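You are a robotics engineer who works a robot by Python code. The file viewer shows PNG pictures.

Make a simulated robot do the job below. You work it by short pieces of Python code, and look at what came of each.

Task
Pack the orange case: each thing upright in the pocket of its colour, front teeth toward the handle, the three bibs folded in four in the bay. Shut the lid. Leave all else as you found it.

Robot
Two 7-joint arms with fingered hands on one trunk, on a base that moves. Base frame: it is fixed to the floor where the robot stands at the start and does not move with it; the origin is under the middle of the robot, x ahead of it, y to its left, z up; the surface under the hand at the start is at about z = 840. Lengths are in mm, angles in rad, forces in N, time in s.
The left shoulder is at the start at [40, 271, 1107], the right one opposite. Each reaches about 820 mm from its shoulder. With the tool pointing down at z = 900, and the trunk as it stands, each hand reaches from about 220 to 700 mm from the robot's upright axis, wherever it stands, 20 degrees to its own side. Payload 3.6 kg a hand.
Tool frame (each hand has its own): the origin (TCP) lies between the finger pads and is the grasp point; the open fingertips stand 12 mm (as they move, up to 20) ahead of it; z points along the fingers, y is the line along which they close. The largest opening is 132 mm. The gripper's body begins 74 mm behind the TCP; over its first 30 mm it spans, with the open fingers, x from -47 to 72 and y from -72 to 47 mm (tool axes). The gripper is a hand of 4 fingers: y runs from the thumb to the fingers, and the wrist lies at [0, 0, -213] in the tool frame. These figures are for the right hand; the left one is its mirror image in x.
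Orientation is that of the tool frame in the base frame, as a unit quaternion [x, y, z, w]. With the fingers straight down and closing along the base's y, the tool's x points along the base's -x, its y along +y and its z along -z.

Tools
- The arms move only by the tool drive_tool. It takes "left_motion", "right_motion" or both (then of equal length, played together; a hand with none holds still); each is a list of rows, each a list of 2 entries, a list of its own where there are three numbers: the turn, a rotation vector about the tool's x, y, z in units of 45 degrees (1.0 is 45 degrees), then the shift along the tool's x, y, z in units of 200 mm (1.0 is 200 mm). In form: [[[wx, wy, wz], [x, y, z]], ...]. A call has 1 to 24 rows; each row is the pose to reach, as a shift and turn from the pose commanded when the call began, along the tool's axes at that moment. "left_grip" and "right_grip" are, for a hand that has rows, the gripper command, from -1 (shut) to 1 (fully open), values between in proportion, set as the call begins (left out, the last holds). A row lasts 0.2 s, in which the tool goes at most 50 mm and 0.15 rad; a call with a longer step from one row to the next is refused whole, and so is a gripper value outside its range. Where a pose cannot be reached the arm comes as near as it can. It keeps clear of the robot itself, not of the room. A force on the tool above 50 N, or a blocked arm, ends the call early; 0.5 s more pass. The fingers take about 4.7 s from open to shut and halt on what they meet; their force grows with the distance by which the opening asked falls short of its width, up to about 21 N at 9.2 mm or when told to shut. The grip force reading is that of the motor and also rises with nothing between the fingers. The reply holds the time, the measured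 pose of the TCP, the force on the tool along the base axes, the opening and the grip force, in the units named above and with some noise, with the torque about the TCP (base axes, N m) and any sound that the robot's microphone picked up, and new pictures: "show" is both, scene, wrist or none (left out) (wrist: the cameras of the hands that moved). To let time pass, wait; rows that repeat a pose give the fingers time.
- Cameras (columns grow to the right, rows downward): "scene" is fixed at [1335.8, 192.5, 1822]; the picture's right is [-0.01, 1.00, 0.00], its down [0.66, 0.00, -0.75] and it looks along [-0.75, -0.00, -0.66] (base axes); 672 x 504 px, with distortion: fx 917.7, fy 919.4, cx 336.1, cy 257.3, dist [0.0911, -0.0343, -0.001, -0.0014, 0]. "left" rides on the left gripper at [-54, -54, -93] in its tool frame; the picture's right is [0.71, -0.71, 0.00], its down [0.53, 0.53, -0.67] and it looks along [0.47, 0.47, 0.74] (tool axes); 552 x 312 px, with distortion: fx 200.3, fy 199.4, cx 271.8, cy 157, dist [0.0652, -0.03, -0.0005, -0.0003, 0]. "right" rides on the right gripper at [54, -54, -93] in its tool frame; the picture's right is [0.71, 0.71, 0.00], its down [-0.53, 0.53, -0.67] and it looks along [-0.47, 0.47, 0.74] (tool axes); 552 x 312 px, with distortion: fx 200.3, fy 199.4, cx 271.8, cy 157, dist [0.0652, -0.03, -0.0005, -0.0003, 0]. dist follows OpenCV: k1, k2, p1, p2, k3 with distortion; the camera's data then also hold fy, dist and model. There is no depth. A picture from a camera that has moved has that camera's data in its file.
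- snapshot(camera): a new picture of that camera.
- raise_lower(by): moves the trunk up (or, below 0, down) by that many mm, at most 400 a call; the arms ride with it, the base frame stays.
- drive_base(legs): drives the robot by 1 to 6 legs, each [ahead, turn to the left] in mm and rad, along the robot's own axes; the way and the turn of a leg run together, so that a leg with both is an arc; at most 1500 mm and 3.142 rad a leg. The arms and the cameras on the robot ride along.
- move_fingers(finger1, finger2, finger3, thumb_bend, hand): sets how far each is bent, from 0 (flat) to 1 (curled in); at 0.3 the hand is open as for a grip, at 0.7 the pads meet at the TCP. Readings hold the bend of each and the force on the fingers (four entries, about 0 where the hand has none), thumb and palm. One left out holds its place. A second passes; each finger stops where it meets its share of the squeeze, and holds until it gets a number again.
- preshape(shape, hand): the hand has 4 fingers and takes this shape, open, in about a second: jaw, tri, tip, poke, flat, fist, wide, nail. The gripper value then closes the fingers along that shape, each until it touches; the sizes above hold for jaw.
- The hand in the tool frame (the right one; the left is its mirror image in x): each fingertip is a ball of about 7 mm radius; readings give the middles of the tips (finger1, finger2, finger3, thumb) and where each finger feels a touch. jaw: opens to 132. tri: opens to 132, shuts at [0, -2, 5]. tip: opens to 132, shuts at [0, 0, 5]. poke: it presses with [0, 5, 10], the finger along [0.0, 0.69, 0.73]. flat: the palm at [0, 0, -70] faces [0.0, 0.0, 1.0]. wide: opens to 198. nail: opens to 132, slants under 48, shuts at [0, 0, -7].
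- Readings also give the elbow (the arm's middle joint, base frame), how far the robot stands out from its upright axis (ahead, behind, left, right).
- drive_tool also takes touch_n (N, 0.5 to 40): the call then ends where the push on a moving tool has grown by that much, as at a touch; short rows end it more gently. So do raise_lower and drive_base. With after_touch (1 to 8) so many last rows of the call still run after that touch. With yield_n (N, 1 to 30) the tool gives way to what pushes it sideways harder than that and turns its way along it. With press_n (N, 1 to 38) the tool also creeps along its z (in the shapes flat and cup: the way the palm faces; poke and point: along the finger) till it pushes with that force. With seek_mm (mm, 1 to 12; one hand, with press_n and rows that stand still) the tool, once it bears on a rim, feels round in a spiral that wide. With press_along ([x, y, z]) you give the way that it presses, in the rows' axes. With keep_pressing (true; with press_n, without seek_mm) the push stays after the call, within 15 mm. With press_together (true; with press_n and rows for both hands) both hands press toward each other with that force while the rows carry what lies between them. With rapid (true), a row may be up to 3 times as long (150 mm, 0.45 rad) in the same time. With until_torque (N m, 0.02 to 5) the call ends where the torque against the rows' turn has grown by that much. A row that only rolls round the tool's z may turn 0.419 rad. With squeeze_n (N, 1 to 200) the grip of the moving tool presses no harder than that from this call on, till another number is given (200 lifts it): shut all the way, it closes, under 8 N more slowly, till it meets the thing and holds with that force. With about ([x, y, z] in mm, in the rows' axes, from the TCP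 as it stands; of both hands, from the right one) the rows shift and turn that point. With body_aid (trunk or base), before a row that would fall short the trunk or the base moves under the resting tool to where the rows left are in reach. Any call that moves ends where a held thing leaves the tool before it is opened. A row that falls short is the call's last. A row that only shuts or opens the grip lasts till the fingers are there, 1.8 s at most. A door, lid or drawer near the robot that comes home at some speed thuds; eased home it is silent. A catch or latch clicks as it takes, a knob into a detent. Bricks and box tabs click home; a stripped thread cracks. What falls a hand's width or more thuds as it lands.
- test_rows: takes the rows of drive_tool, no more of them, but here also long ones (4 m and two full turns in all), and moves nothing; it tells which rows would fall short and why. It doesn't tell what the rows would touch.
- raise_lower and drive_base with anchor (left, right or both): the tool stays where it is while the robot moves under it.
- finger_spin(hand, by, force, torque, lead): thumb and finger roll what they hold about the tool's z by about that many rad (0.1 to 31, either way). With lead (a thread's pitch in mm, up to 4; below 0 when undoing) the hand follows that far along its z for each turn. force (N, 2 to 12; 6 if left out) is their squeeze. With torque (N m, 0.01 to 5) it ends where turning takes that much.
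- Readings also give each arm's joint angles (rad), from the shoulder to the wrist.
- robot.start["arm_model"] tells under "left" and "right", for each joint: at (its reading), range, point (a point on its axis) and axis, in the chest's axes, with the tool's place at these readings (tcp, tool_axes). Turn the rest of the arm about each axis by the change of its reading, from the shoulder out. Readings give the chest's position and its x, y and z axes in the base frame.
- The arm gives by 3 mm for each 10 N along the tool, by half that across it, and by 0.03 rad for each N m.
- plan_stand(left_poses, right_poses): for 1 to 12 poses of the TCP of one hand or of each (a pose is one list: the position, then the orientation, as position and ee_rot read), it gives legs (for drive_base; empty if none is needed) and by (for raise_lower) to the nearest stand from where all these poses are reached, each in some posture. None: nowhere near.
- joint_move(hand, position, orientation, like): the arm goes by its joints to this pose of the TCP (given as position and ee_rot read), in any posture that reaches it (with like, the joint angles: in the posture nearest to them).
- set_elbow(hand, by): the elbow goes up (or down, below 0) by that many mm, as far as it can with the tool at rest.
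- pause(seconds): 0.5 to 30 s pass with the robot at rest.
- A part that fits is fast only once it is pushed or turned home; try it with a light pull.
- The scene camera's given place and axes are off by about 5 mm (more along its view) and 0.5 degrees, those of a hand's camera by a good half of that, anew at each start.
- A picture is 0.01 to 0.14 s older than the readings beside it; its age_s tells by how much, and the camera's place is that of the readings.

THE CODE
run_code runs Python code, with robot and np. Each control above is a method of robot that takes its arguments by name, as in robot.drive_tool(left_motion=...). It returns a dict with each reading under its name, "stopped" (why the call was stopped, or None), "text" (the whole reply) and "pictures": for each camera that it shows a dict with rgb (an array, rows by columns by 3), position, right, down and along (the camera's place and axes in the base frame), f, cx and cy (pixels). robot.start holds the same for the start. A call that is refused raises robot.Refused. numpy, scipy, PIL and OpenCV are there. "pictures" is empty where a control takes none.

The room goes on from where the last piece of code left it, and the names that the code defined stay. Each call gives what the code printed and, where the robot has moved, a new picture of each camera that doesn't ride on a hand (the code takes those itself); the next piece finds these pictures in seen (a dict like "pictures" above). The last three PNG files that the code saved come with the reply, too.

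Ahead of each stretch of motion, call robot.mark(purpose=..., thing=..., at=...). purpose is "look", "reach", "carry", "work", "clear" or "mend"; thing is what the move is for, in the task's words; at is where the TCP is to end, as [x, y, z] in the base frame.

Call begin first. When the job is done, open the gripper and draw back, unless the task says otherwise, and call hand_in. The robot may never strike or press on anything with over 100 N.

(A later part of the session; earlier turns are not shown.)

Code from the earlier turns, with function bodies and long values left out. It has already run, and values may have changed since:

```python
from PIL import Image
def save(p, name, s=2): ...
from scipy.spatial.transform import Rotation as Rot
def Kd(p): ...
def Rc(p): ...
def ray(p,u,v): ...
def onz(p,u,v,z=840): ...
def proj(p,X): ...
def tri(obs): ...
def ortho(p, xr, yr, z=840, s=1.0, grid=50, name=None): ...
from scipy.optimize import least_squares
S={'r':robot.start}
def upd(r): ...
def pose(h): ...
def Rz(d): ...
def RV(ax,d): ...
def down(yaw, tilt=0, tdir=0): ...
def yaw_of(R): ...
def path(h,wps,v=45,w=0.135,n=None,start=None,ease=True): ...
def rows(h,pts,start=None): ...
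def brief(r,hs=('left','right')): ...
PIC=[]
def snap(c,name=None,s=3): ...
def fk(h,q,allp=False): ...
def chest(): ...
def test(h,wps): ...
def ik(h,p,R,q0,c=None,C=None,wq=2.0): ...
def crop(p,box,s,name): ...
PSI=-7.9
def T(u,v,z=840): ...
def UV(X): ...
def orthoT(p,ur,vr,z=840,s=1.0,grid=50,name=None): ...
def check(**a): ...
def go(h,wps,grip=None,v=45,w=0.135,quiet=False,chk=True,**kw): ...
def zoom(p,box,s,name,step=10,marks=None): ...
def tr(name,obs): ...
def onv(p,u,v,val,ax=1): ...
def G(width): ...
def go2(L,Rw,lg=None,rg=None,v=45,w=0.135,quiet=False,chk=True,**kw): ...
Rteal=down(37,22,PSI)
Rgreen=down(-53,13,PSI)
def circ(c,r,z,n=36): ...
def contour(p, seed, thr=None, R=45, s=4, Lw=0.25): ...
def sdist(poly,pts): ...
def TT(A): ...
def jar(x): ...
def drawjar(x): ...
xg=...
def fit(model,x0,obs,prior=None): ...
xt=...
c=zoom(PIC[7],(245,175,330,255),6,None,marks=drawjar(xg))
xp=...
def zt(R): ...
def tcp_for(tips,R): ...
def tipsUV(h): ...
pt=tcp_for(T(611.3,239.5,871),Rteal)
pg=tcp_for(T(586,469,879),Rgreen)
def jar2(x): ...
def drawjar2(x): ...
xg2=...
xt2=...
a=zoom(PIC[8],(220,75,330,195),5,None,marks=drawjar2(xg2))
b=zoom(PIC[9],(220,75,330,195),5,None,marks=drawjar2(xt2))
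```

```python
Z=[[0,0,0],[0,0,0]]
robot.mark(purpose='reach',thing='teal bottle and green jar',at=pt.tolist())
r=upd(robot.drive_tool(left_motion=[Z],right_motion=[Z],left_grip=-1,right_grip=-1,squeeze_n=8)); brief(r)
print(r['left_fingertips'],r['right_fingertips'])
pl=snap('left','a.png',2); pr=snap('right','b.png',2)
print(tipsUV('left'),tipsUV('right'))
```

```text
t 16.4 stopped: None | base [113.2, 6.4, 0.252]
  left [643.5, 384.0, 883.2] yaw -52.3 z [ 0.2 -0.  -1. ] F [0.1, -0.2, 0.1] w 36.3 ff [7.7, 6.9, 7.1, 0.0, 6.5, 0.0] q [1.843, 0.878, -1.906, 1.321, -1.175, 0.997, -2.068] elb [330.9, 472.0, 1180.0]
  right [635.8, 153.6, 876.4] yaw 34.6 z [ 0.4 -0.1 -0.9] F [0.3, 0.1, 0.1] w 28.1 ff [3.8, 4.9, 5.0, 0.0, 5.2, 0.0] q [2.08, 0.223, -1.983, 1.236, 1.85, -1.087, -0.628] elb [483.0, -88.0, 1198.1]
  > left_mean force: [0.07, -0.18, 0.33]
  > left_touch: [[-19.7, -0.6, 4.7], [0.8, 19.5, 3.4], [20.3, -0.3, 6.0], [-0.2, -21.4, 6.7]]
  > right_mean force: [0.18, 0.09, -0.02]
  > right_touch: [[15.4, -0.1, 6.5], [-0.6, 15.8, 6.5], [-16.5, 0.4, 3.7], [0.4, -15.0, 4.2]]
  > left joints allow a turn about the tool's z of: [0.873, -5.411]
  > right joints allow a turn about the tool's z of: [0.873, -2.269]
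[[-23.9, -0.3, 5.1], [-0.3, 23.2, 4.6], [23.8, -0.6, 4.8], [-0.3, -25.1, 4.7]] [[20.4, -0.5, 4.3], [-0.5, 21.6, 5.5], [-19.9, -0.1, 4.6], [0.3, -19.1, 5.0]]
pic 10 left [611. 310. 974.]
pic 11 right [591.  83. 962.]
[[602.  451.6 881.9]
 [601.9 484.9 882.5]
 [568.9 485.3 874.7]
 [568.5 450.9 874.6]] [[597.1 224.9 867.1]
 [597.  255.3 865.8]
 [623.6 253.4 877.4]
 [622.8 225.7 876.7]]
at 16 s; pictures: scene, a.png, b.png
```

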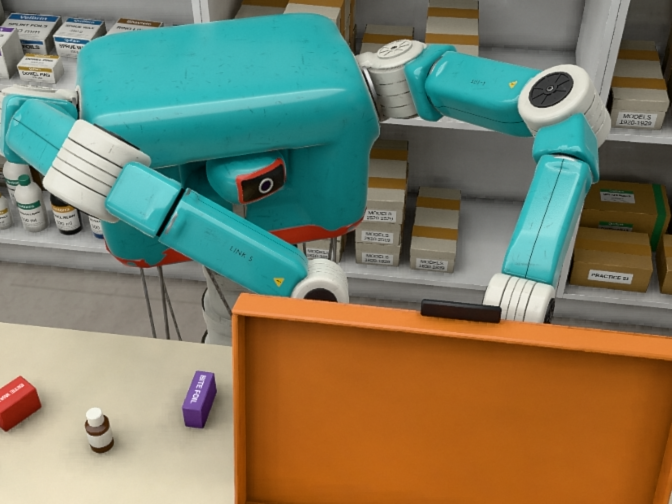

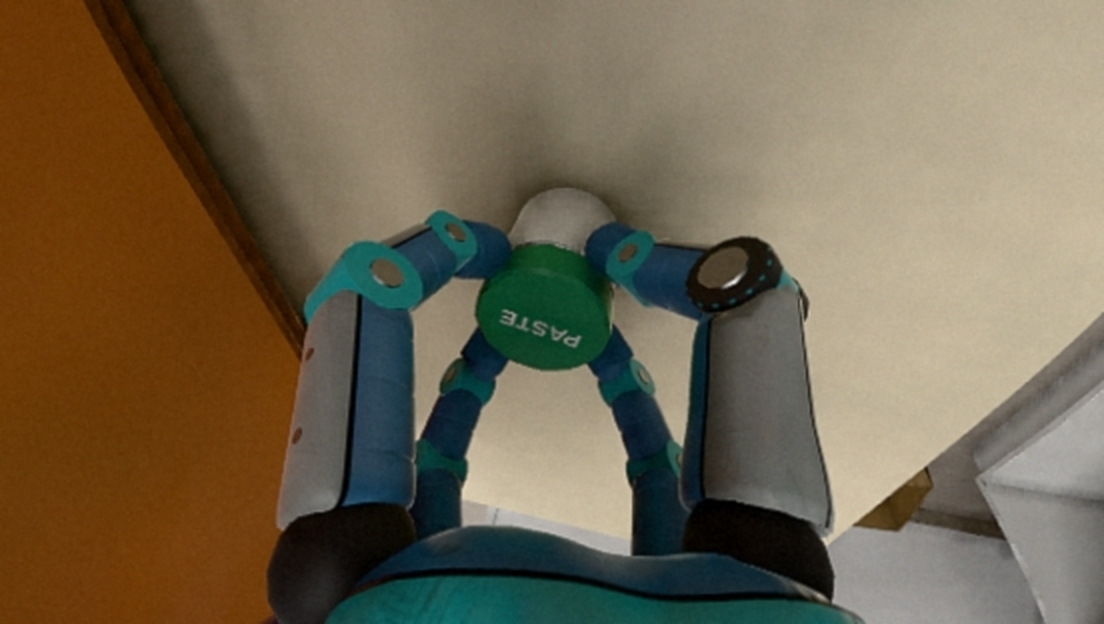

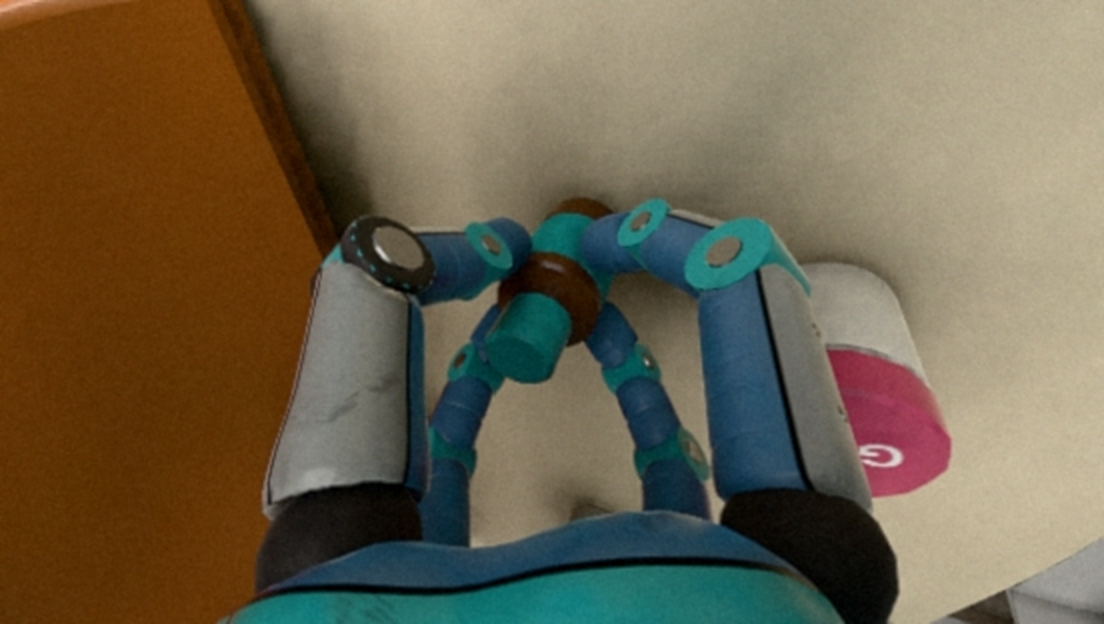

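```python
def camtool(h,d=np.zeros(6)):
    if h=='right': pos=np.array([54,-54,-93.]); 
    else: pos=np.array([-54,-54,-93.])
    p=PIC[7] if h=='right' else PIC[6]
    tp,tR=p['tcp']; R=tR.as_matrix().T@Rc(p); pos=tR.inv().apply(np.array(p['position'])-tp)
    R=R@Rot.from_rotvec(np.radians(d[3:])).as_matrix()
    q=dict(p); q.update(position=pos+d[:3],right=R[:,0],down=R[:,1],along=R[:,2]); return q
print(camtool('right')['position'],camtool('left')['position'])
TIPS={('right',2):[[73,0,5],[0,73,5],[-73,0,5],[0,-73,5]],('left',1):[[-73,0,5],[0,73,5],[73,0,5],[0,-73,5]],
('right',7):[[34,0,5],[0,34,5],[-34,0,5],[0,-34,5]],('left',6):[[-39,0,5.7],[0,39,5.7],[39,0,5.7],[0,-39,5.7]]}
def ball(q,c,r):
    d=np.array(c,float)-q['position']; L=np.linalg.norm(d); d/=L; a=np.cross(d,[0,0,1]); a/=np.linalg.norm(a); b=np.cross(d,a); t=np.linspace(0,2*np.pi,49)
    return np.array(c,float)+r/np.sqrt(1-(r/L)**2)*(np.outer(np.cos(t),a)+np.outer(np.sin(t),b))
ims=[]
for (h,i),tp in TIPS.items():
    q=camtool(h); q['rgb']=PIC[i]['rgb']; row=[]
    for c in tp:
        u,v=proj(q,c)[0].round().astype(int); row.append(zoom(q,(u-30,v-25,u+30,v+25),5,None,marks=[ball(q,c,7)]))
    ims.append(np.hstack(row))
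Image.fromarray(np.vstack(ims)).save('a.png')
```

```text
[ 53.8 -54.1 -92.3] [-54.8 -55.8 -93.9]
at 16 s; pictures: a.png
```

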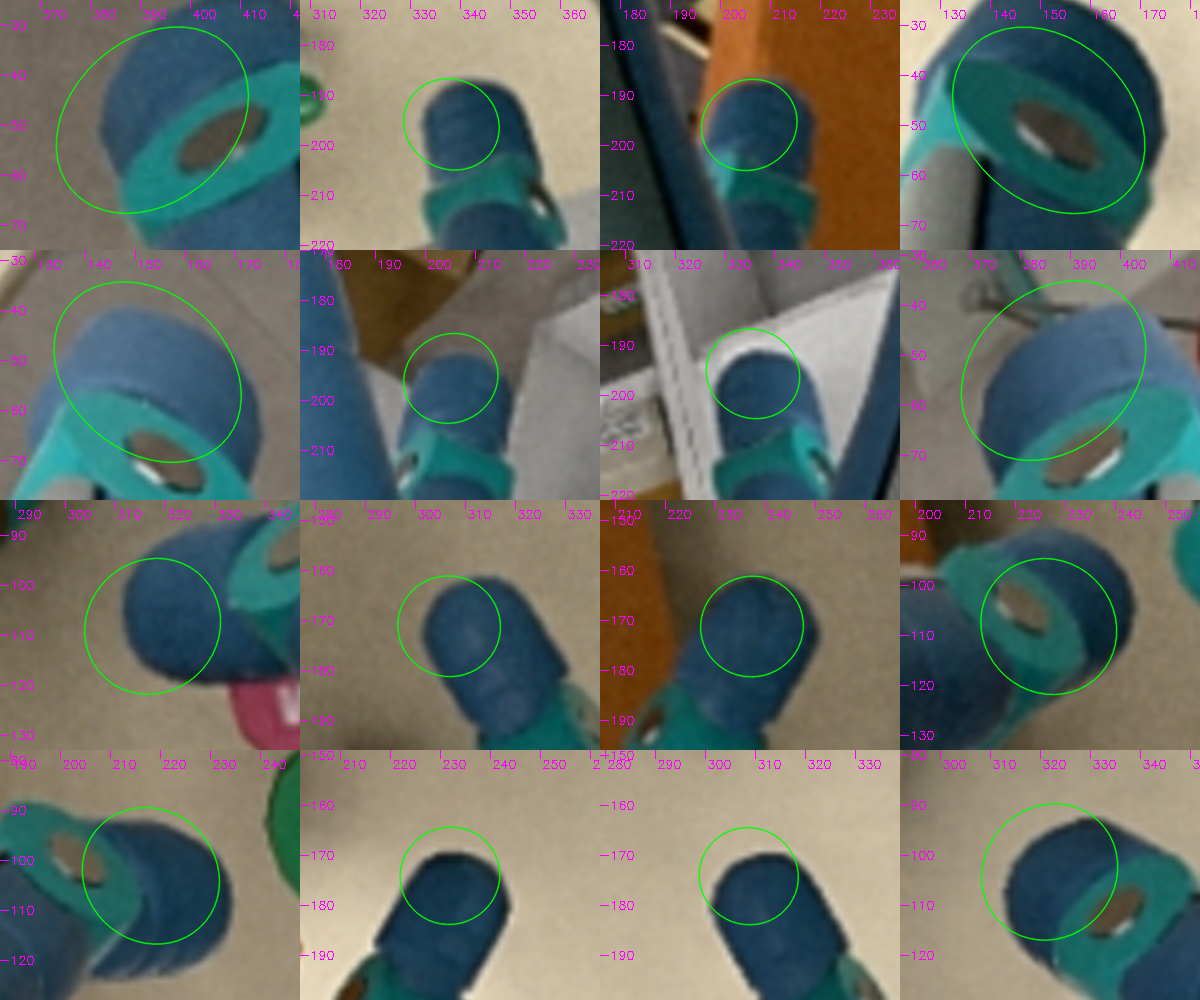

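```python
OB={('right',2):[[(382.2,50),(384,41),(389,33),(395,26)],[(332.6,195),(336,188.6),(343,186.8),(350,188.6),(353.6,195)],[(198,194),(202,188.6),(209,186.8),(215.4,189),(218.8,195)],[(175,51),(173,41),(167,32),(159,26)]],
('right',7):[[(311.8,104),(314,97),(320,92.6),(314,113),(321,118)],[(300.6,172),(304,164),(312,161.2),(320,163.6)],[(247.6,172),(244.4,164.4),(236,161.2),(228.4,163.6)],[(244,104),(241.4,95),(234,89.6),(241,113)]],
('left',1):[[(146,40),(158,42),(169,52),(174.2,64)],[(196.6,200),(200,193),(207,190.8),(214,193),(217.4,200)],[(328,201),(331,194),(339,191.2),(345.6,193.4),(349,201)],[(372.4,67),(377,55),(388,43.4),(401,40)]],
('left',6):[[(234.4,108),(231,99),(222,93),(231,119)],[(244,180),(241,172.6),(234,169.4),(226.4,172)],[(301.2,180),(304.6,172.6),(313,169.6),(320,172.6)],[(313,109),(317,99),(329,92.6),(316,118)]]}
TIPS[('left',6)]=[[-39,0,5.3],[0,39,5.3],[39,0,5.3],[0,-39,5.3]]
MOUNT={}
for h,ids in [('right',[7,9,11,3,4,5]),('left',[6,8,10])]:
    MOUNT[h]=Rot.concatenate([Rot.from_matrix(PIC[i]['tcp'][1].as_matrix().T@Rc(PIC[i])) for i in ids]).mean().as_matrix(); print(np.array2string(MOUNT[h].T,precision=3))
def camtool(h,d=np.zeros(6)):
    pos=np.array([54 if h=='right' else -54,-54,-93.]); R=Rot.from_rotvec(np.radians(d[3:])).as_matrix()@MOUNT[h]
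    q=dict(PIC[7]); q.update(position=pos+d[:3],right=R[:,0],down=R[:,1],along=R[:,2]); return q
def f(x):
    o=[]
    for (h,i),ob in OB.items():
        q=camtool(h,x[:6] if h=='right' else x[6:12])
        for c,pts in zip(TIPS[(h,i)],ob):
            c=np.array(c,float); c[:2]*=1+x[13]/np.linalg.norm(c[:2]); c[2]+=x[14]
            o.append(sdist(proj(q,ball(q,c,7+x[12])),np.array(pts,float))/1.0)
    o.append(x/np.array([3,3,3,.3,.3,.3]*2+[1,1,1])); return np.concatenate(o)
s=least_squares(f,np.zeros(15),lambda x:np.stack([(f(x+e*.01)-f(x-e*.01))/.02 for e in np.eye(15)],1))
print(np.array2string(s.x,precision=2),np.std(s.fun)); CAL={'right':s.x[:6],'left':s.x[6:12]}
print(robot.snapshot(camera='left').keys())
```

```text
[[ 0.708  0.707  0.001]
 [-0.525  0.527 -0.668]
 [-0.473  0.473  0.744]]
[[ 0.706 -0.708  0.   ]
 [ 0.528  0.526 -0.667]
 [ 0.473  0.471  0.745]]
[-2.53 -1.64  0.02  0.11  0.16 -0.03 -5.1  -3.65  0.22 -0.14  0.15  0.01
  0.72  2.24 -0.03] 0.8107394337527343
dict_keys(['stopped', 'text', 'taken', 'pictures'])
at 16 s; pictures: none, as the robot has not moved
```

```python
def fix(p,h):
    if 'raw' not in p: p['raw']=(np.array(p['position'],float),Rc(p))
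    pos,R=p['raw']; Rt=R@MOUNT[h].T; q=camtool(h,CAL[h]); R2=Rt@Rc(q)
    p['tool']=(pos-Rt@np.array([54 if h=='right' else -54,-54,-93.]),Rot.from_matrix(Rt))
    p.update(position=pos+Rt@CAL[h][:3],right=R2[:,0],down=R2[:,1],along=R2[:,2]); return p
PIC[1]['cam']='left'; PIC[2]['cam']='right'; PIC[0]['cam']='scene'
for p in PIC:
    if p['cam']!='scene': fix(p,p['cam'])
def snap(c,name=None,s=2):
    r=robot.snapshot(camera=c); p=r['pictures'][c]; PIC.append(p); p['id']=len(PIC)-1; p['cam']=c; p['base']=S['r'].get('robot x, y, heading')
    if c!='scene': p['tcp']=pose(c); fix(p,c)
    if name: save(p,name,s)
    print('pic',p['id'],c,'cam uv',UV(p['position']))
    return p
xg2=fit(jar2,list(xg)+[840],[(PIC[6],contour(PIC[6],(265,85)),'cap'),(PIC[6],[(262,59.5),(272,56),(281,57.5),(288,63),(292.3,72),(292,82),(256,65)],'body'),(PIC[8],contour(PIC[8],(270,140)),'cap'),(PIC[8],[(284,88.3),(270,92),(300,95),(309,110),(256,108)],'body')])
xt2=fit(jar2,list(xt)+[840],[(PIC[7],contour(PIC[7],(264,92),R=25),'cap'),(PIC[7],[(279,57.3),(285,55.8),(291,57.5),(296,62),(299.3,70),(298,77),(270,64)],'body'),(PIC[9],[(289,98.5),(278,102),(301,104),(307,117),(260,120)],'body'),(PIC[9],contour(PIC[9],(252,172),R=35,thr=9),'cap')])
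g=xg2.copy(); g[:2]=tipsUV('left').mean(0)[:2]; t=xt2.copy(); t[:2]=tipsUV('right').mean(0)[:2]; print(g,t)
a=zoom(PIC[10],(220,75,330,205),5,None,marks=drawjar2(g)); b=zoom(PIC[11],(220,75,330,205),5,None,marks=drawjar2(t))
Image.fromarray(np.hstack([a,b])).save('a.png')
```

```text
fit [586.  463.   19.7 890.6  13.1  20.1 840.3] rms px [0.38, 0.7, 0.55, 0.67]
fit [613.7 238.9   9.  902.9  15.7  13.9 839.2] rms px [0.27, 0.45, 0.86, 0.41]
[585.3 468.2  19.7 890.6  13.1  20.1 840.3] [610.1 239.8   9.  902.9  15.7  13.9 839.2]
at 16 s; pictures: a.png
```

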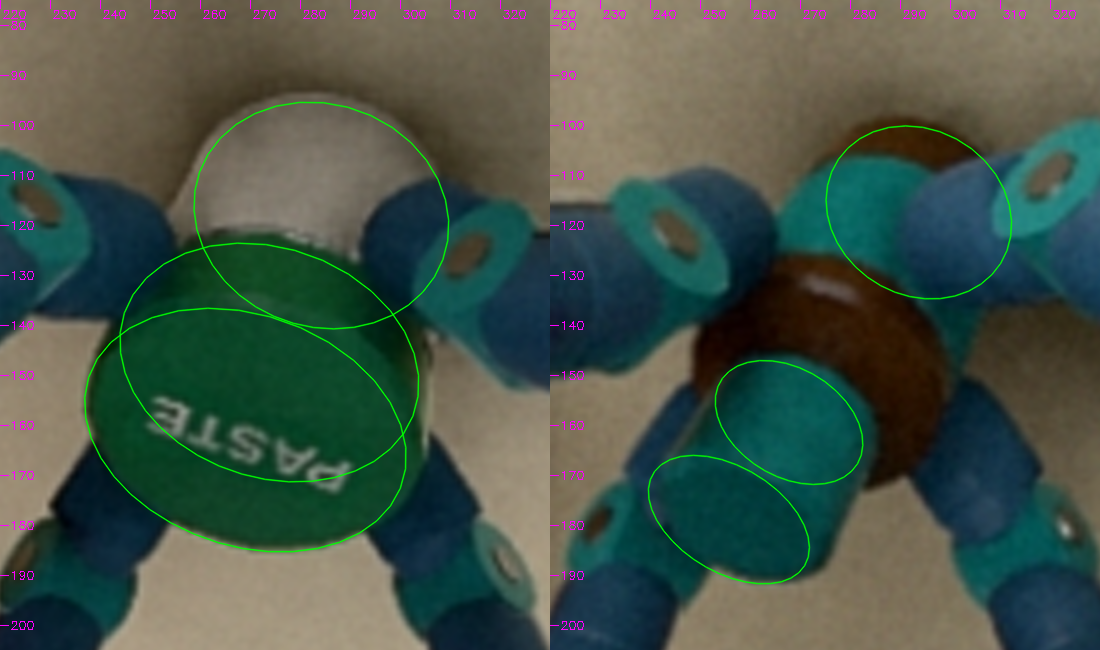

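```python
HOLD={}
pL,RL=pose('left'); pR,RR=pose('right')
HOLD['green']=RL.inv().apply(T(585.3,467.5,840.3)-pL); HOLD['green_up']=RL.inv().apply([0,0,1])
robot.mark(purpose='carry',thing='teal bottle',at=T(690,50,876).tolist())
r=go2([(pL-70*zt(RL),RL),(T(500,440,990),RL),(T(450,420,1000),RL)],[(pR-45*zt(RR),RR),(T(592,170,925),RR),(T(620,90,920),RR),(T(690,50,900),RR),(T(690,50,884),RR)],v=30)
pr=snap('right','b.png')
r=go('right',[(T(690,50,872),RR)],v=4,touch_n=2.5)
print(UV(pose('right')[0]))
```

```text
t 18.9 stopped: None | base [113.2, 6.4, 0.252]
  left [503.7, 354.6, 1001.0] yaw -52.2 z [ 0.2 -0.  -1. ] F [0.2, -0.1, -0.3] w 36.6 ff [7.6, 6.7, 7.7, 0.2, 6.6, 0.0] q [2.211, 1.258, -1.93, 1.946, -1.175, 1.133, -1.78] elb [216.9, 518.1, 1265.0]
  right [690.4, -45.8, 883.7] yaw 34.6 z [ 0.4 -0.1 -0.9] F [0.0, 0.0, -0.5] w 28.1 ff [5.0, 5.9, 5.0, 0.0, 5.4, 0.1] q [2.11, 0.777, -2.159, 1.731, 1.656, -0.908, -0.679] elb [508.0, -253.2, 1244.0]
  > left_touch: [[-20.2, 0.4, 5.1], [0.2, 19.2, 3.7], [20.2, 0.2, 5.4], [0.7, -21.3, 5.1]]
  > right_touch: [[15.0, -0.6, 4.5], [0.4, 15.9, 5.3], [-14.8, 0.4, 4.1], [-0.4, -14.8, 4.3]]
  > left joints allow a turn about the tool's z of: [1.222, -5.061]
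  > right joints allow a turn about the tool's z of: [3.84, -2.269]
pic 12 right cam uv [658.1 -26.1 970.3]
t 20.2 stopped: stopped in row 3 (right hand): the force on the tool changed by as much as was asked; the commanded pose now lies on the row's line, as far along as the tool got | base [113.2, 6.4, 0.252]
  right [690.4, -44.5, 877.8] yaw 34.6 z [ 0.4 -0.1 -0.9] F [-0.1, -0.1, 0.0] w 27.4 ff [6.0, 6.7, 6.3, 0.0, 6.4, 0.0] q [2.11, 0.759, -2.18, 1.726, 1.656, -0.885, -0.668] elb [509.0, -248.0, 1243.1]
  > left_touch: [[-20.1, 1.0, 5.3], [-0.3, 18.7, 4.5], [20.4, 0.5, 5.4], [0.4, -21.4, 4.3]]
  > right_touch: [[15.2, -0.3, 4.5], [-0.1, 15.4, 5.6], [-15.6, 0.1, 4.8], [-0.1, -13.9, 4.1]]
  > right joints allow a turn about the tool's z of: [3.84, -2.269]
  > stopped in row 3 (right hand): the force on the tool changed by as much as was asked; the commanded pose now lies on the row's line, as far along as the tool got
[690.   50.8 877.8]
at 20 s; pictures: scene, b.png
```

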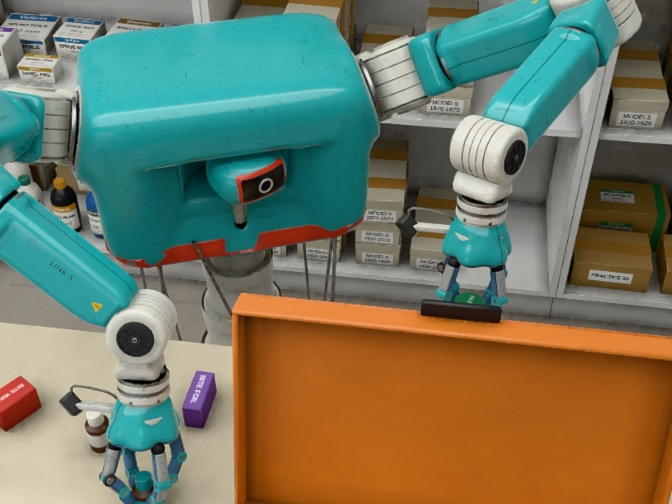

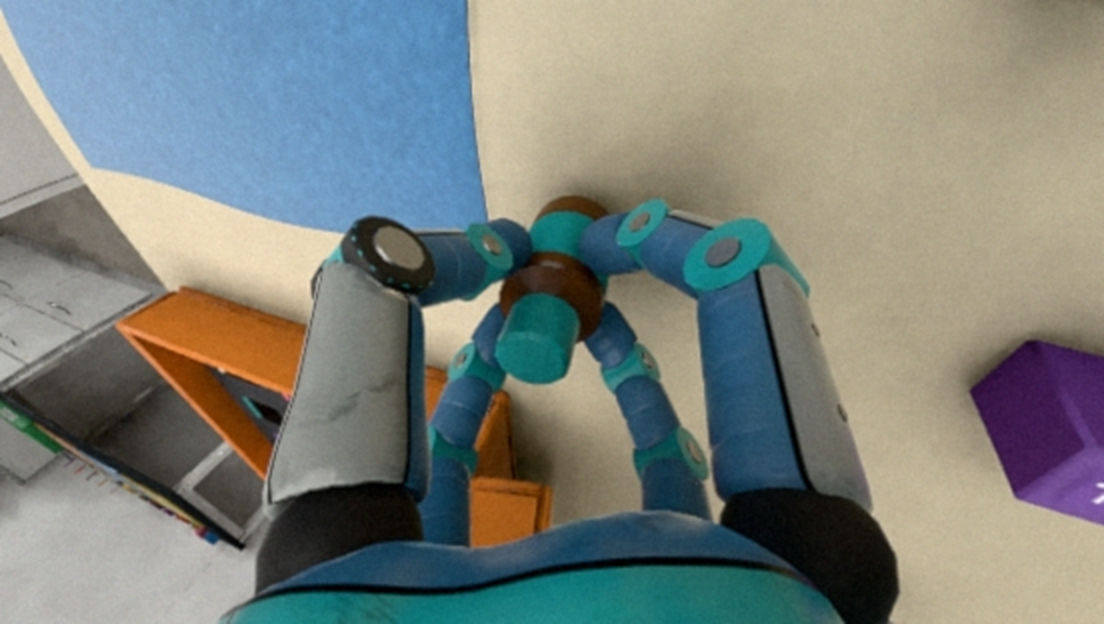

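```python
def gripto(h,width,**kw):
    r=upd(robot.drive_tool(**{h+'_motion':[Z],h+'_grip':G(width) if width>0 else -1},**kw)); brief(r,(h,)); return r
def brief(r,hs=('left','right')):
    print('t',r['time'],'stopped:',r['stopped'],'| base',r.get('robot x, y, heading'))
    for h in hs:
        R=Rot.from_quat(r[h+'_ee_rot']); z=zt(R)
        print(' ',h,'uv',UV(r[h+'_position']),'yaw %.1f lean %.1f'%(yaw_of(R),np.degrees(np.arccos(-z[2]))),'F',r[h+'_force'],'w',r[h+'_width'],'ff',r[h+'_finger forces'],'q',np.round(r[h+'_joint angles'],2).tolist())
    known=set(robot.start.keys())
    for l in r['text'].split('\n'):
        if l.split(':')[0] not in known and 'joints allow' not in l and '_touch' not in l and not l.startswith('stopped in') and 'mean force' not in l: print('  >',l)
Rpink=down(37,3,PSI)
robot.mark(purpose='clear',thing='teal bottle',at=T(664,50,943).tolist())
gripto('right',66)
pr=snap('right','a.png')
robot.mark(purpose='reach',thing='pink jar',at=T(531,250,950).tolist())
pR,RR=pose('right')
r=go('right',[(pR-70*zt(RR),RR),(T(590,60,960),down(37,17,PSI)),(T(520,160,965),down(37,8,PSI)),(T(528,248,950),Rpink)],v=35)
pr=snap('right','b.png'); pl=snap('left','c.png')
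```

```text
t 21.9 stopped: None | base [113.2, 6.4, 0.252]
  right uv [690.   50.9 877.7] yaw 34.6 lean 21.9 F [0.0, -0.1, 0.0] w 65.9 ff [0.1, 0.1, 0.0, 0.0, 0.0, 0.0] q [2.11, 0.76, -2.18, 1.73, 1.66, -0.88, -0.67]
pic 13 right cam uv [657.9 -24.7 964.1]
t 24.6 stopped: None | base [113.2, 6.4, 0.254]
  right uv [527.4 247.5 949.4] yaw 36.9 lean 3.0 F [0.3, -0.1, -0.1] w 65.9 ff [0.0, 0.0, 0.0, 0.1, 0.0, 0.0] q [2.16, 0.28, -1.82, 1.2, 2.22, -1.28, -0.8]
pic 14 right cam uv [ 525.5  172.6 1041.9]
pic 15 left cam uv [ 428.6  336.2 1092.1]
at 25 s; pictures: scene, a.png, b.png, c.png
```

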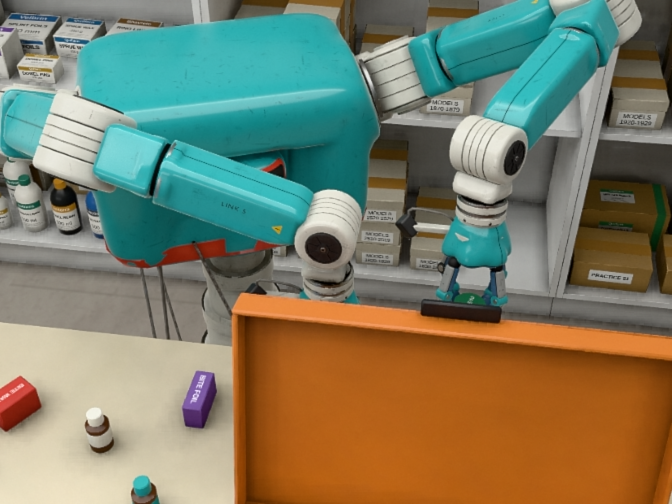

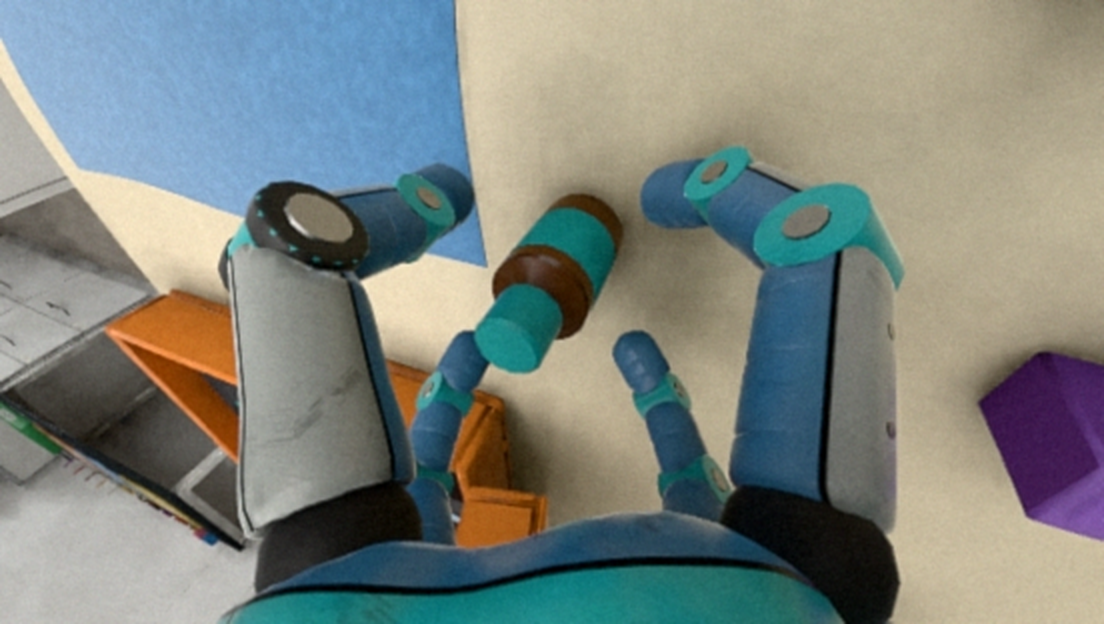

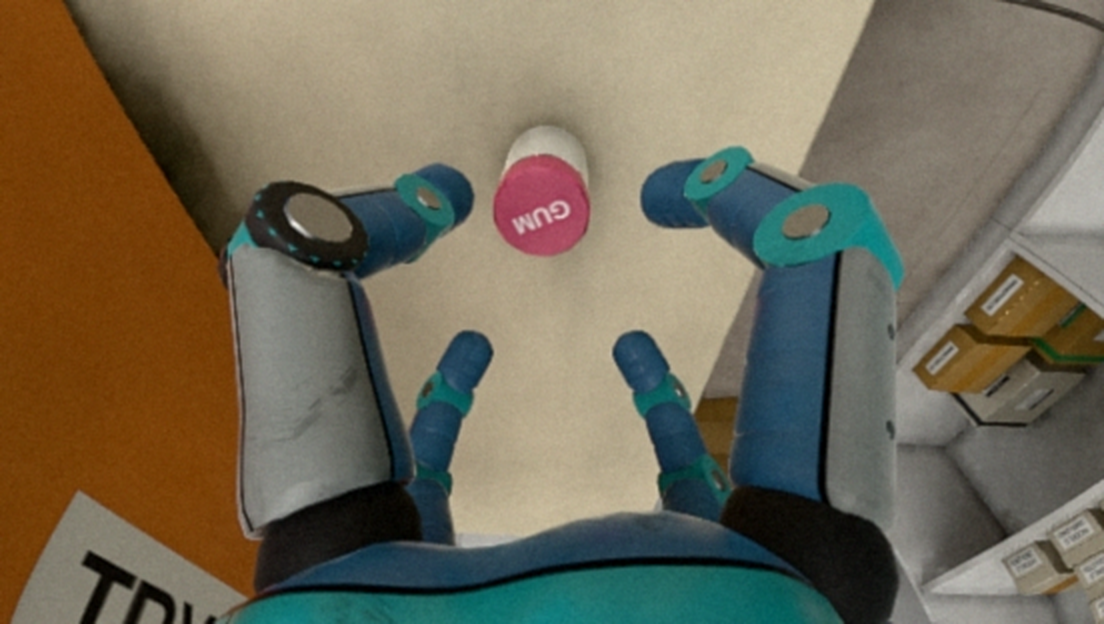

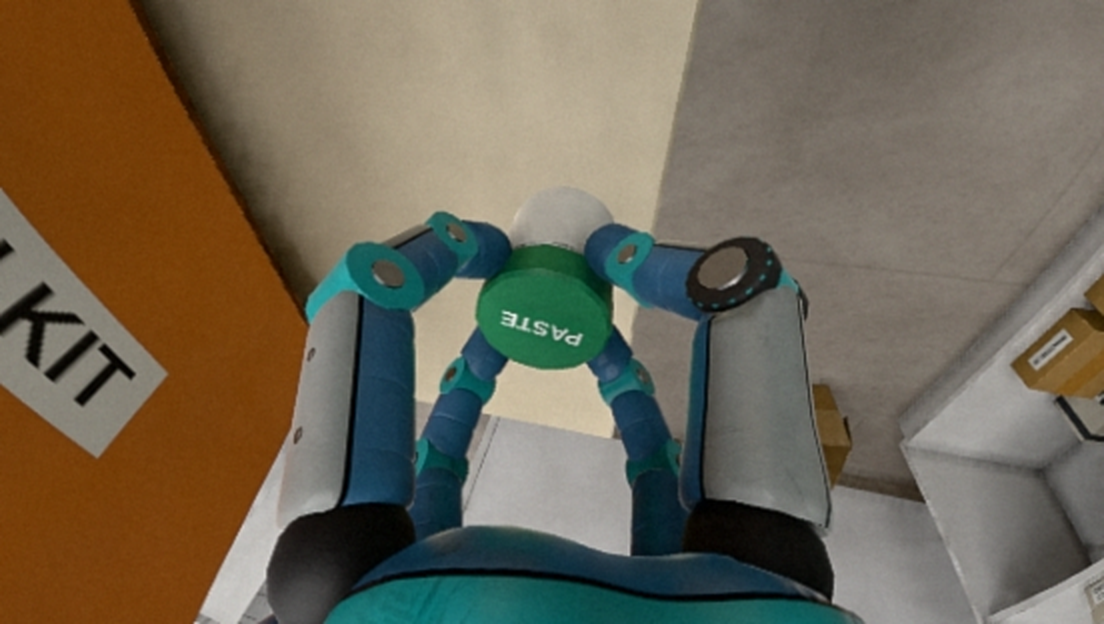

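```python
xp=fit(jar,[532,250,19.7,890,13,20],[(PIC[14],contour(PIC[14],(270,92)),'cap'),(PIC[14],[(274,62),(262,65),(286,66),(293,78),(254,76)],'body')],[50,50,1,3,2,1])
print(fit(jar,xp,[(PIC[14],contour(PIC[14],(270,92)),'cap'),(PIC[11],[(420,173),(445,179),(465,200),(475,222),(468,238),(445,247)],'cap')],[50,50,1,3,2,1]))
pp=tcp_for(T(xp[0],xp[1],880),Rpink)
robot.mark(purpose='reach',thing='pink jar',at=pp.tolist())
r=go('right',[(pp-35*zt(Rpink),Rpink),(pp,Rpink)],v=20)
gripto('right',0,squeeze_n=8)
print(tipsUV('right'))
pr=snap('right','b.png')
```

```text
fit [534.7 251.6  19.7 890.5  12.5  20.2] rms px [0.32, 0.36]
fit [534.5 250.9  19.7 891.5  13.3  20.2] rms px [0.6, 0.93]
[534.5 250.9  19.7 891.5  13.3  20.2]
t 25.9 stopped: None | base [113.2, 6.4, 0.254]
  right uv [534.5 252.2 884.5] yaw 36.9 lean 2.9 F [0.1, -0.1, 0.0] w 65.9 ff [0.0, 0.1, 0.1, 0.1, 0.0, 0.0] q [2.06, 0.23, -1.87, 1.19, 2.16, -1.17, -0.79]
t 28.2 stopped: None | base [113.2, 6.4, 0.252]
  right uv [534.4 252.3 884.7] yaw 36.9 lean 2.9 F [0.0, -0.2, 0.2] w 35.1 ff [4.1, 5.5, 5.1, 0.0, 5.5, 0.0] q [2.06, 0.23, -1.87, 1.19, 2.16, -1.17, -0.79]
[[517.1 234.9 878.2]
 [517.1 269.4 879.4]
 [552.1 270.3 880.1]
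 [551.4 237.1 880.1]]
pic 16 right cam uv [532.6 176.3 976.6]
at 28 s; pictures: scene, b.png
```

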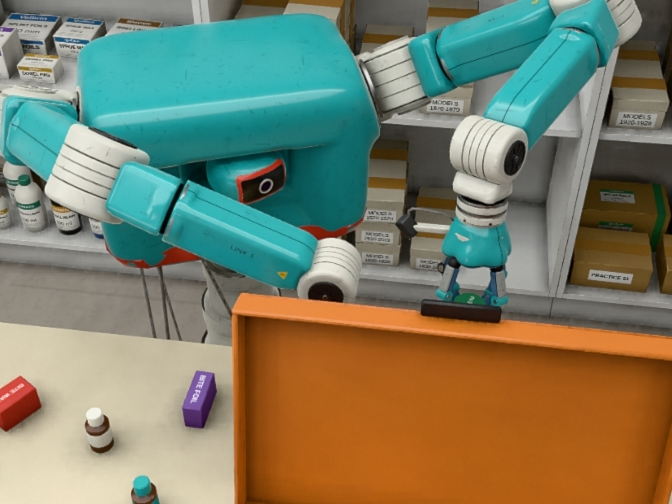

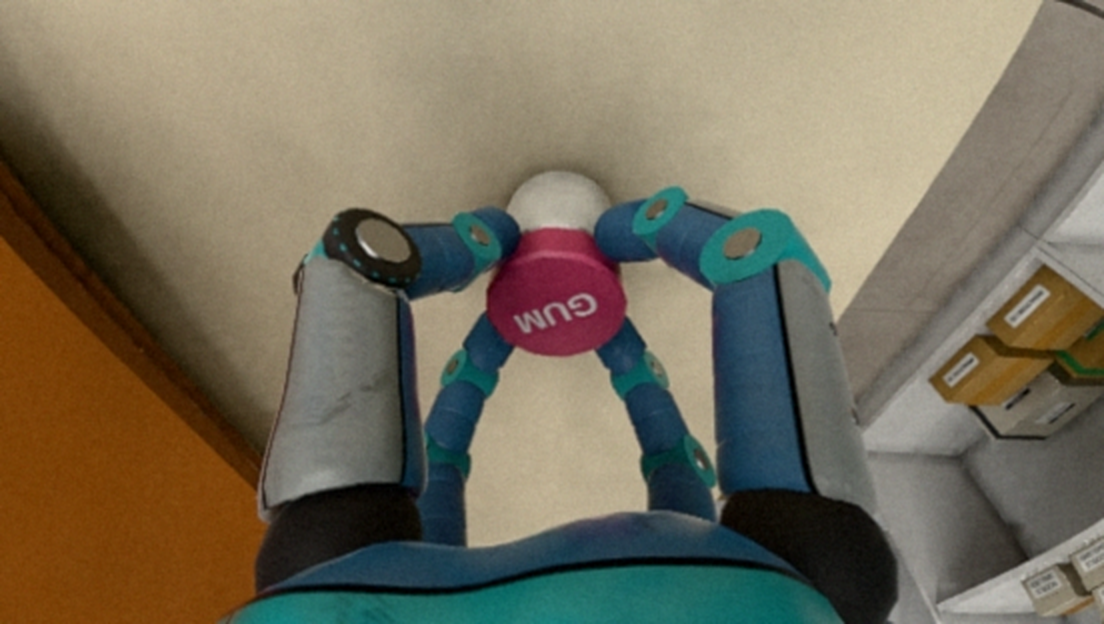

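```python
pR,RR=pose('right'); HOLD['pink']=RR.inv().apply(T(534.4,252.8,840)-pR); HOLD['pink_up']=RR.inv().apply([0,0,1])
f=lambda i: orthoT(PIC[i],(-700,2900),(-600,2600),z=0,s=0.22,grid=250)
Image.fromarray(np.hstack([f(4),f(5)])).save('a.png')
Image.fromarray(np.hstack([f(1),f(15)])).save('b.png')
Image.fromarray(np.hstack([f(6),f(3)])).save('c.png')
```

```text
at 28 s; pictures: a.png, b.png, c.png
```

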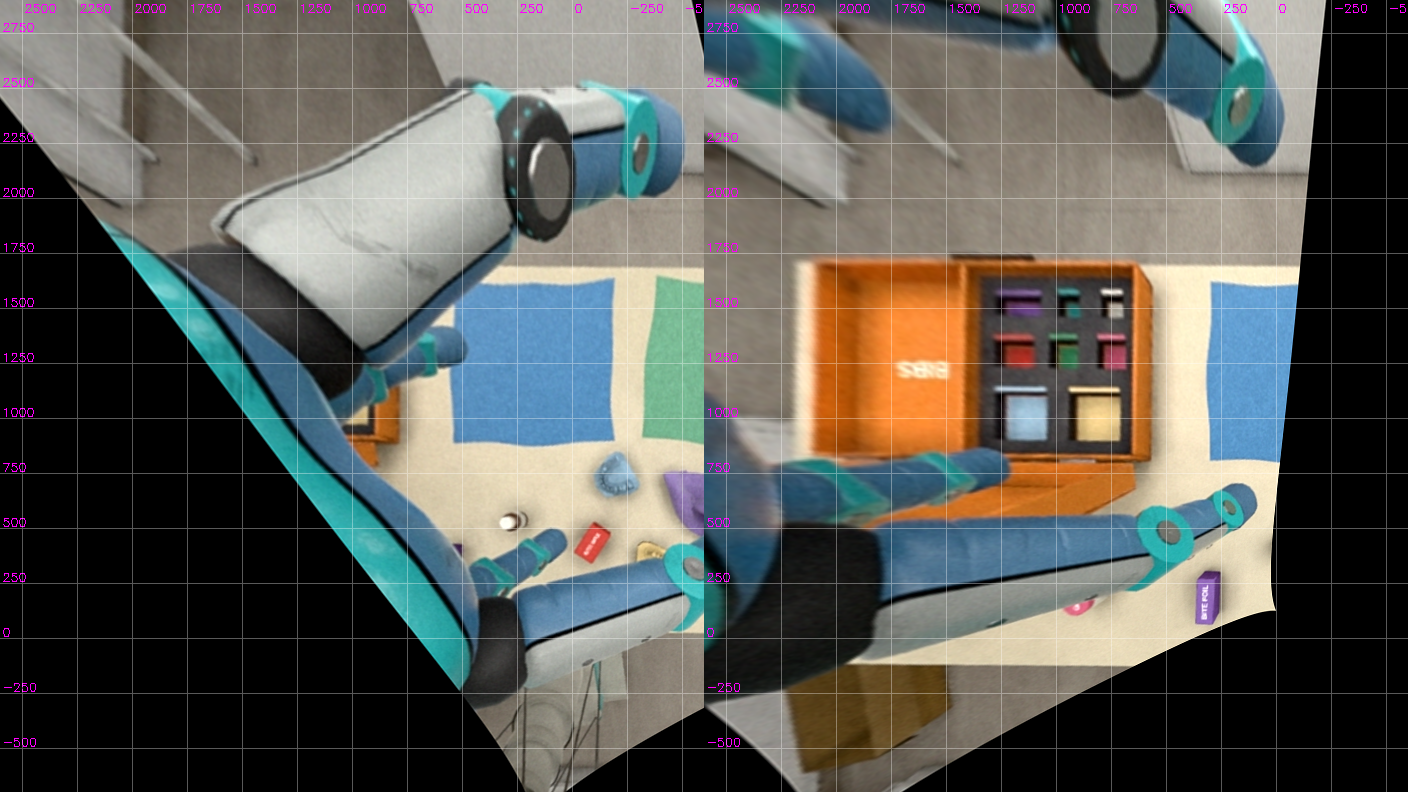

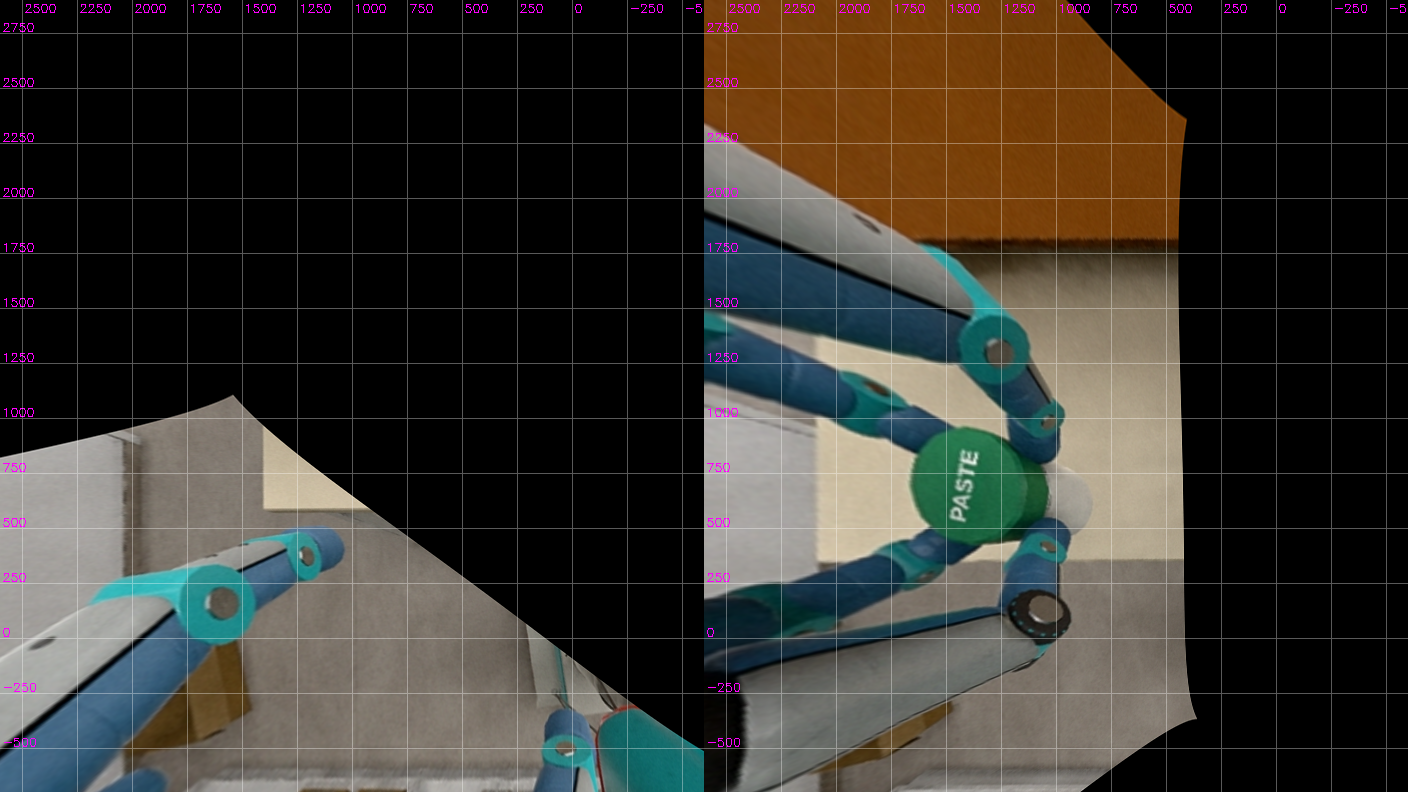

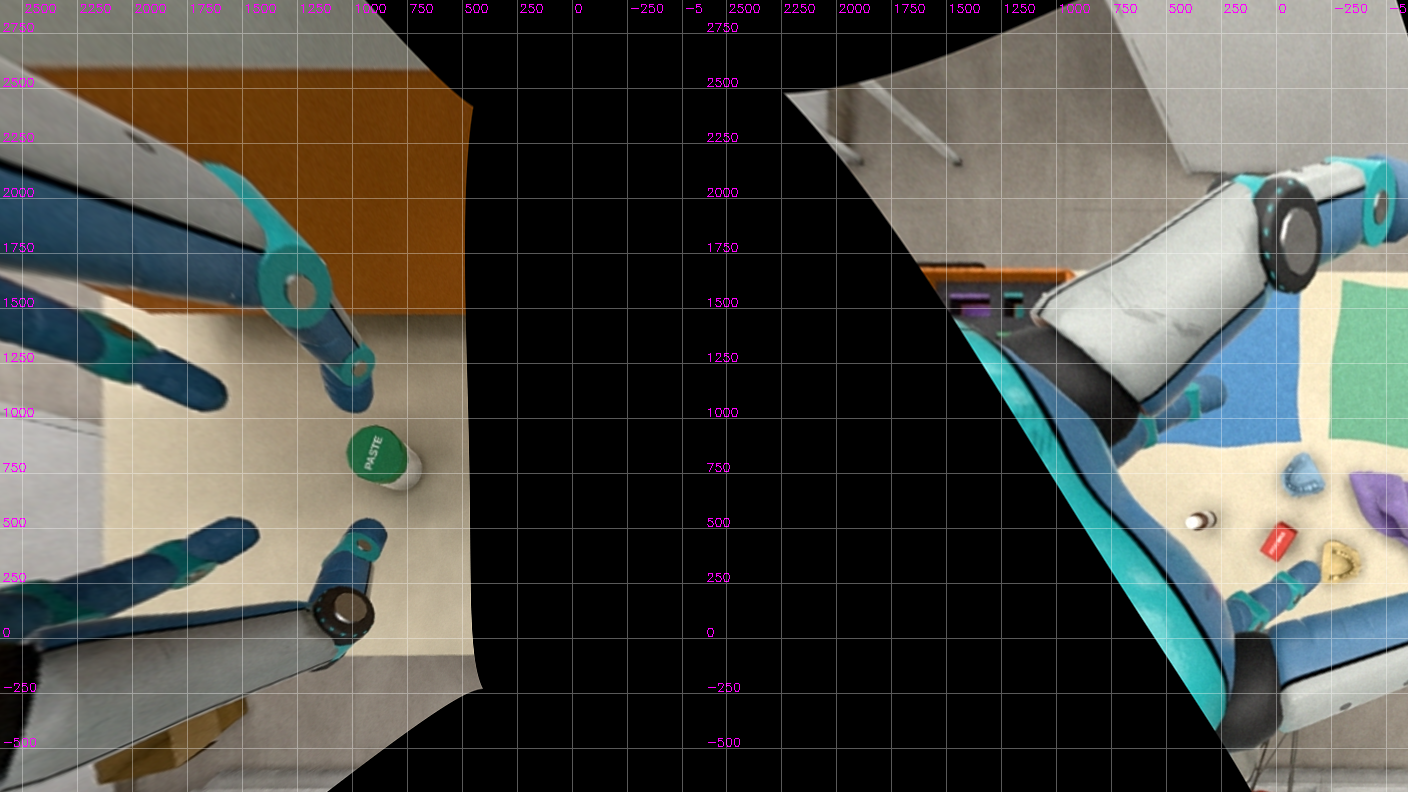

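```python
sc=snap('scene')
def local_pt(uv0,uv1):
    b0=robot.start['robot x, y, heading']; b1=S['r']['robot x, y, heading']
    def W(x,b): return np.array([b[0],b[1],0])+Rot.from_euler('z',b[2]).apply(x)
    s=least_squares(lambda x:np.concatenate([proj(PIC[0],W(x,b0))[0]-uv0,proj(sc,W(x,b1))[0]-uv1]),[100,0,900.]); print(s.x,s.fun)
local_pt((228,209),(241,252)); local_pt((240,147),(265,185)); local_pt((183,193),(195,243)); local_pt((328,208),(334,238))
def stance(U,V,th,dz=0):
    R=Rz(th+PSI).as_matrix(); C0=np.array(robot.start['chest axes']).T
    return T(U,V,0)+R@np.array([13.4,0,1069+dz]), R@C0
def reach(h,st,pts,q0=None):
    c,C=stance(*st); q=np.array(q0 if q0 is not None else S['r'][h+'_joint angles'])
    for n,p,R in pts:
        best=None
        for j7 in (-2,0,2):
            qq=q.copy(); qq[6]=j7
            q1,e=ik(h,p,R,qq,c,C,wq=1.0)
            if best is None or e<best[1]-0.5: best=(q1,e)
        print(n,np.round(best[0],2).tolist(),round(best[1],1))
items=dict(teal=(690,51),white=(602,-38),purple=(525,74),red=(563,-167),blue=(680,-209),yellow=(529,-275),pwhite=(965,215),pteal=(965,280),ppurple=(965,355),pgreen=(895,285),pred=(895,360),pyellow=(800,240),pblue=(800,350))
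reach('left',(1270,60,135),[(k,T(*v,880),down(90)) for k,v in items.items()])
reach('right',(1270,60,135),[('ppink',T(895,215,890),down(160))])
```

```text
pic 17 scene cam uv [1296.7  374.3 1822. ]
[103.4   0.6 855.9] [-0.1  0.6  0.  -0.6]
[ 159.9   37.7 1022.2] [ 0.  -0.2 -0.   0.2]
[110.2 -70.4 894.6] [-0.1  0.4  0.  -0.4]
[ 49.  168.8 811.9] [-0.6  2.7  0.1 -2.7]
teal [2.04, 1.57, -2.19, 1.98, -1.3, 1.13, -1.62] 0.0
white [1.86, 1.73, -2.07, 1.7, -1.27, 1.22, -2.03] 0.0
purple [1.75, 1.26, -2.04, 1.12, -1.02, 1.25, -2.19] 0.0
red [1.91, 1.91, -2.21, 1.49, -1.24, 1.26, -2.42] 0.0
blue [1.8, 2.34, -1.99, 2.0, -1.45, 1.37, -2.27] 0.0
yellow [1.81, 1.9, -2.27, 1.12, -1.06, 1.26, -2.84] 0.0
pwhite [2.27, 0.72, -2.07, 2.21, -1.18, 0.79, -0.65] 0.0
pteal [2.24, 0.58, -2.04, 1.95, -1.03, 0.84, -0.81] 0.0
ppurple [2.16, 0.42, -1.98, 1.61, -0.94, 0.97, -0.95] 0.0
pgreen [2.14, 0.7, -2.05, 1.85, -1.06, 0.93, -0.99] 0.0
pred [2.07, 0.52, -1.98, 1.5, -0.97, 1.05, -1.12] 0.0
pyellow [2.07, 0.94, -2.09, 1.83, -1.12, 1.0, -1.22] 0.0
pblue [1.97, 0.63, -1.98, 1.34, -0.99, 1.13, -1.36] 0.0
ppink [2.28, -0.05, -1.94, 1.13, 2.48, -1.09, -0.88] 0.0
at 28 s; pictures: none, as the robot has not moved
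```

```python
def base():
    x,y,h=S['r']['robot x, y, heading']; u=UV([x,y,0]); return np.array([u[0],u[1],np.degrees(h)-PSI])
def sim(legs,b=None):
    u,v,t=base() if b is None else b; t=np.radians(t); out=[]
    for d,a in legs:
        if abs(a)<1e-6: u+=d*np.cos(t); v+=d*np.sin(t)
        else: u+=d/a*(np.sin(t+a)-np.sin(t)); v-=d/a*(np.cos(t+a)-np.cos(t))
        t+=a; out.append([u,v,np.degrees(t)])
    return np.array(out)
robot.mark(purpose='carry',thing='pink jar and green jar',at=T(900,215,950).tolist())
r=go('right',[(pR-30*zt(RR),RR),(T(500,215,960),RR),(T(455,150,980),RR)],v=30)
r=upd(robot.raise_lower(by=70)); brief(r); print(r['stands out'],r['chest position'],r['chest axes'],base())
t0=base()[2]
legs=[[0,np.radians(98-t0)],[650,0],[720,np.radians(-98)]]; print(sim(legs))
```

```text
t 29.9 stopped: stopped in row 6 (right hand): the held thing left the tool; the commanded pose is now the measured one | base [113.3, 6.4, 0.252]
  right uv [455.4 149.7 980.1] yaw 36.9 lean 3.0 F [-0.1, 0.0, 0.0] w 21.5 ff [0.0, 0.0, 0.1, 0.1, 0.0, 0.0] q [2.34, 0.59, -1.81, 1.83, 2.22, -1.12, -0.54]
t 31.4 stopped: None | base [113.2, 6.4, 0.252]
  left uv [ 450.4  421.3 1069.8] yaw -52.2 lean 13.2 F [0.0, 0.1, -0.3] w 36.3 ff [7.3, 6.0, 8.0, 0.1, 7.2, 0.1] q [1.6, 1.23, -1.18, 1.92, -1.41, 1.5, -1.69]
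  right uv [ 455.8  149.7 1049.4] yaw 36.8 lean 2.9 F [0.2, -0.1, -0.3] w 0.0 ff [0.0, 0.1, 0.0, 0.0, 0.1, 0.0] q [1.8, 0.55, -1.22, 1.8, 1.79, -1.63, -0.32]
[510.0, 260.0, 560.0, 360.0] [119.7, 7.9, 1138.9] [[0.9674, 0.2511, -0.033], [-0.2512, 0.9679, -0.0002], [0.0319, 0.0085, 0.9995]] [111.2  21.9  22.3]
[[ 111.2   21.9   98. ]
 [  20.8  665.6   98. ]
 [ 437.6 1145.1    0. ]]
at 32 s; pictures: scene
```

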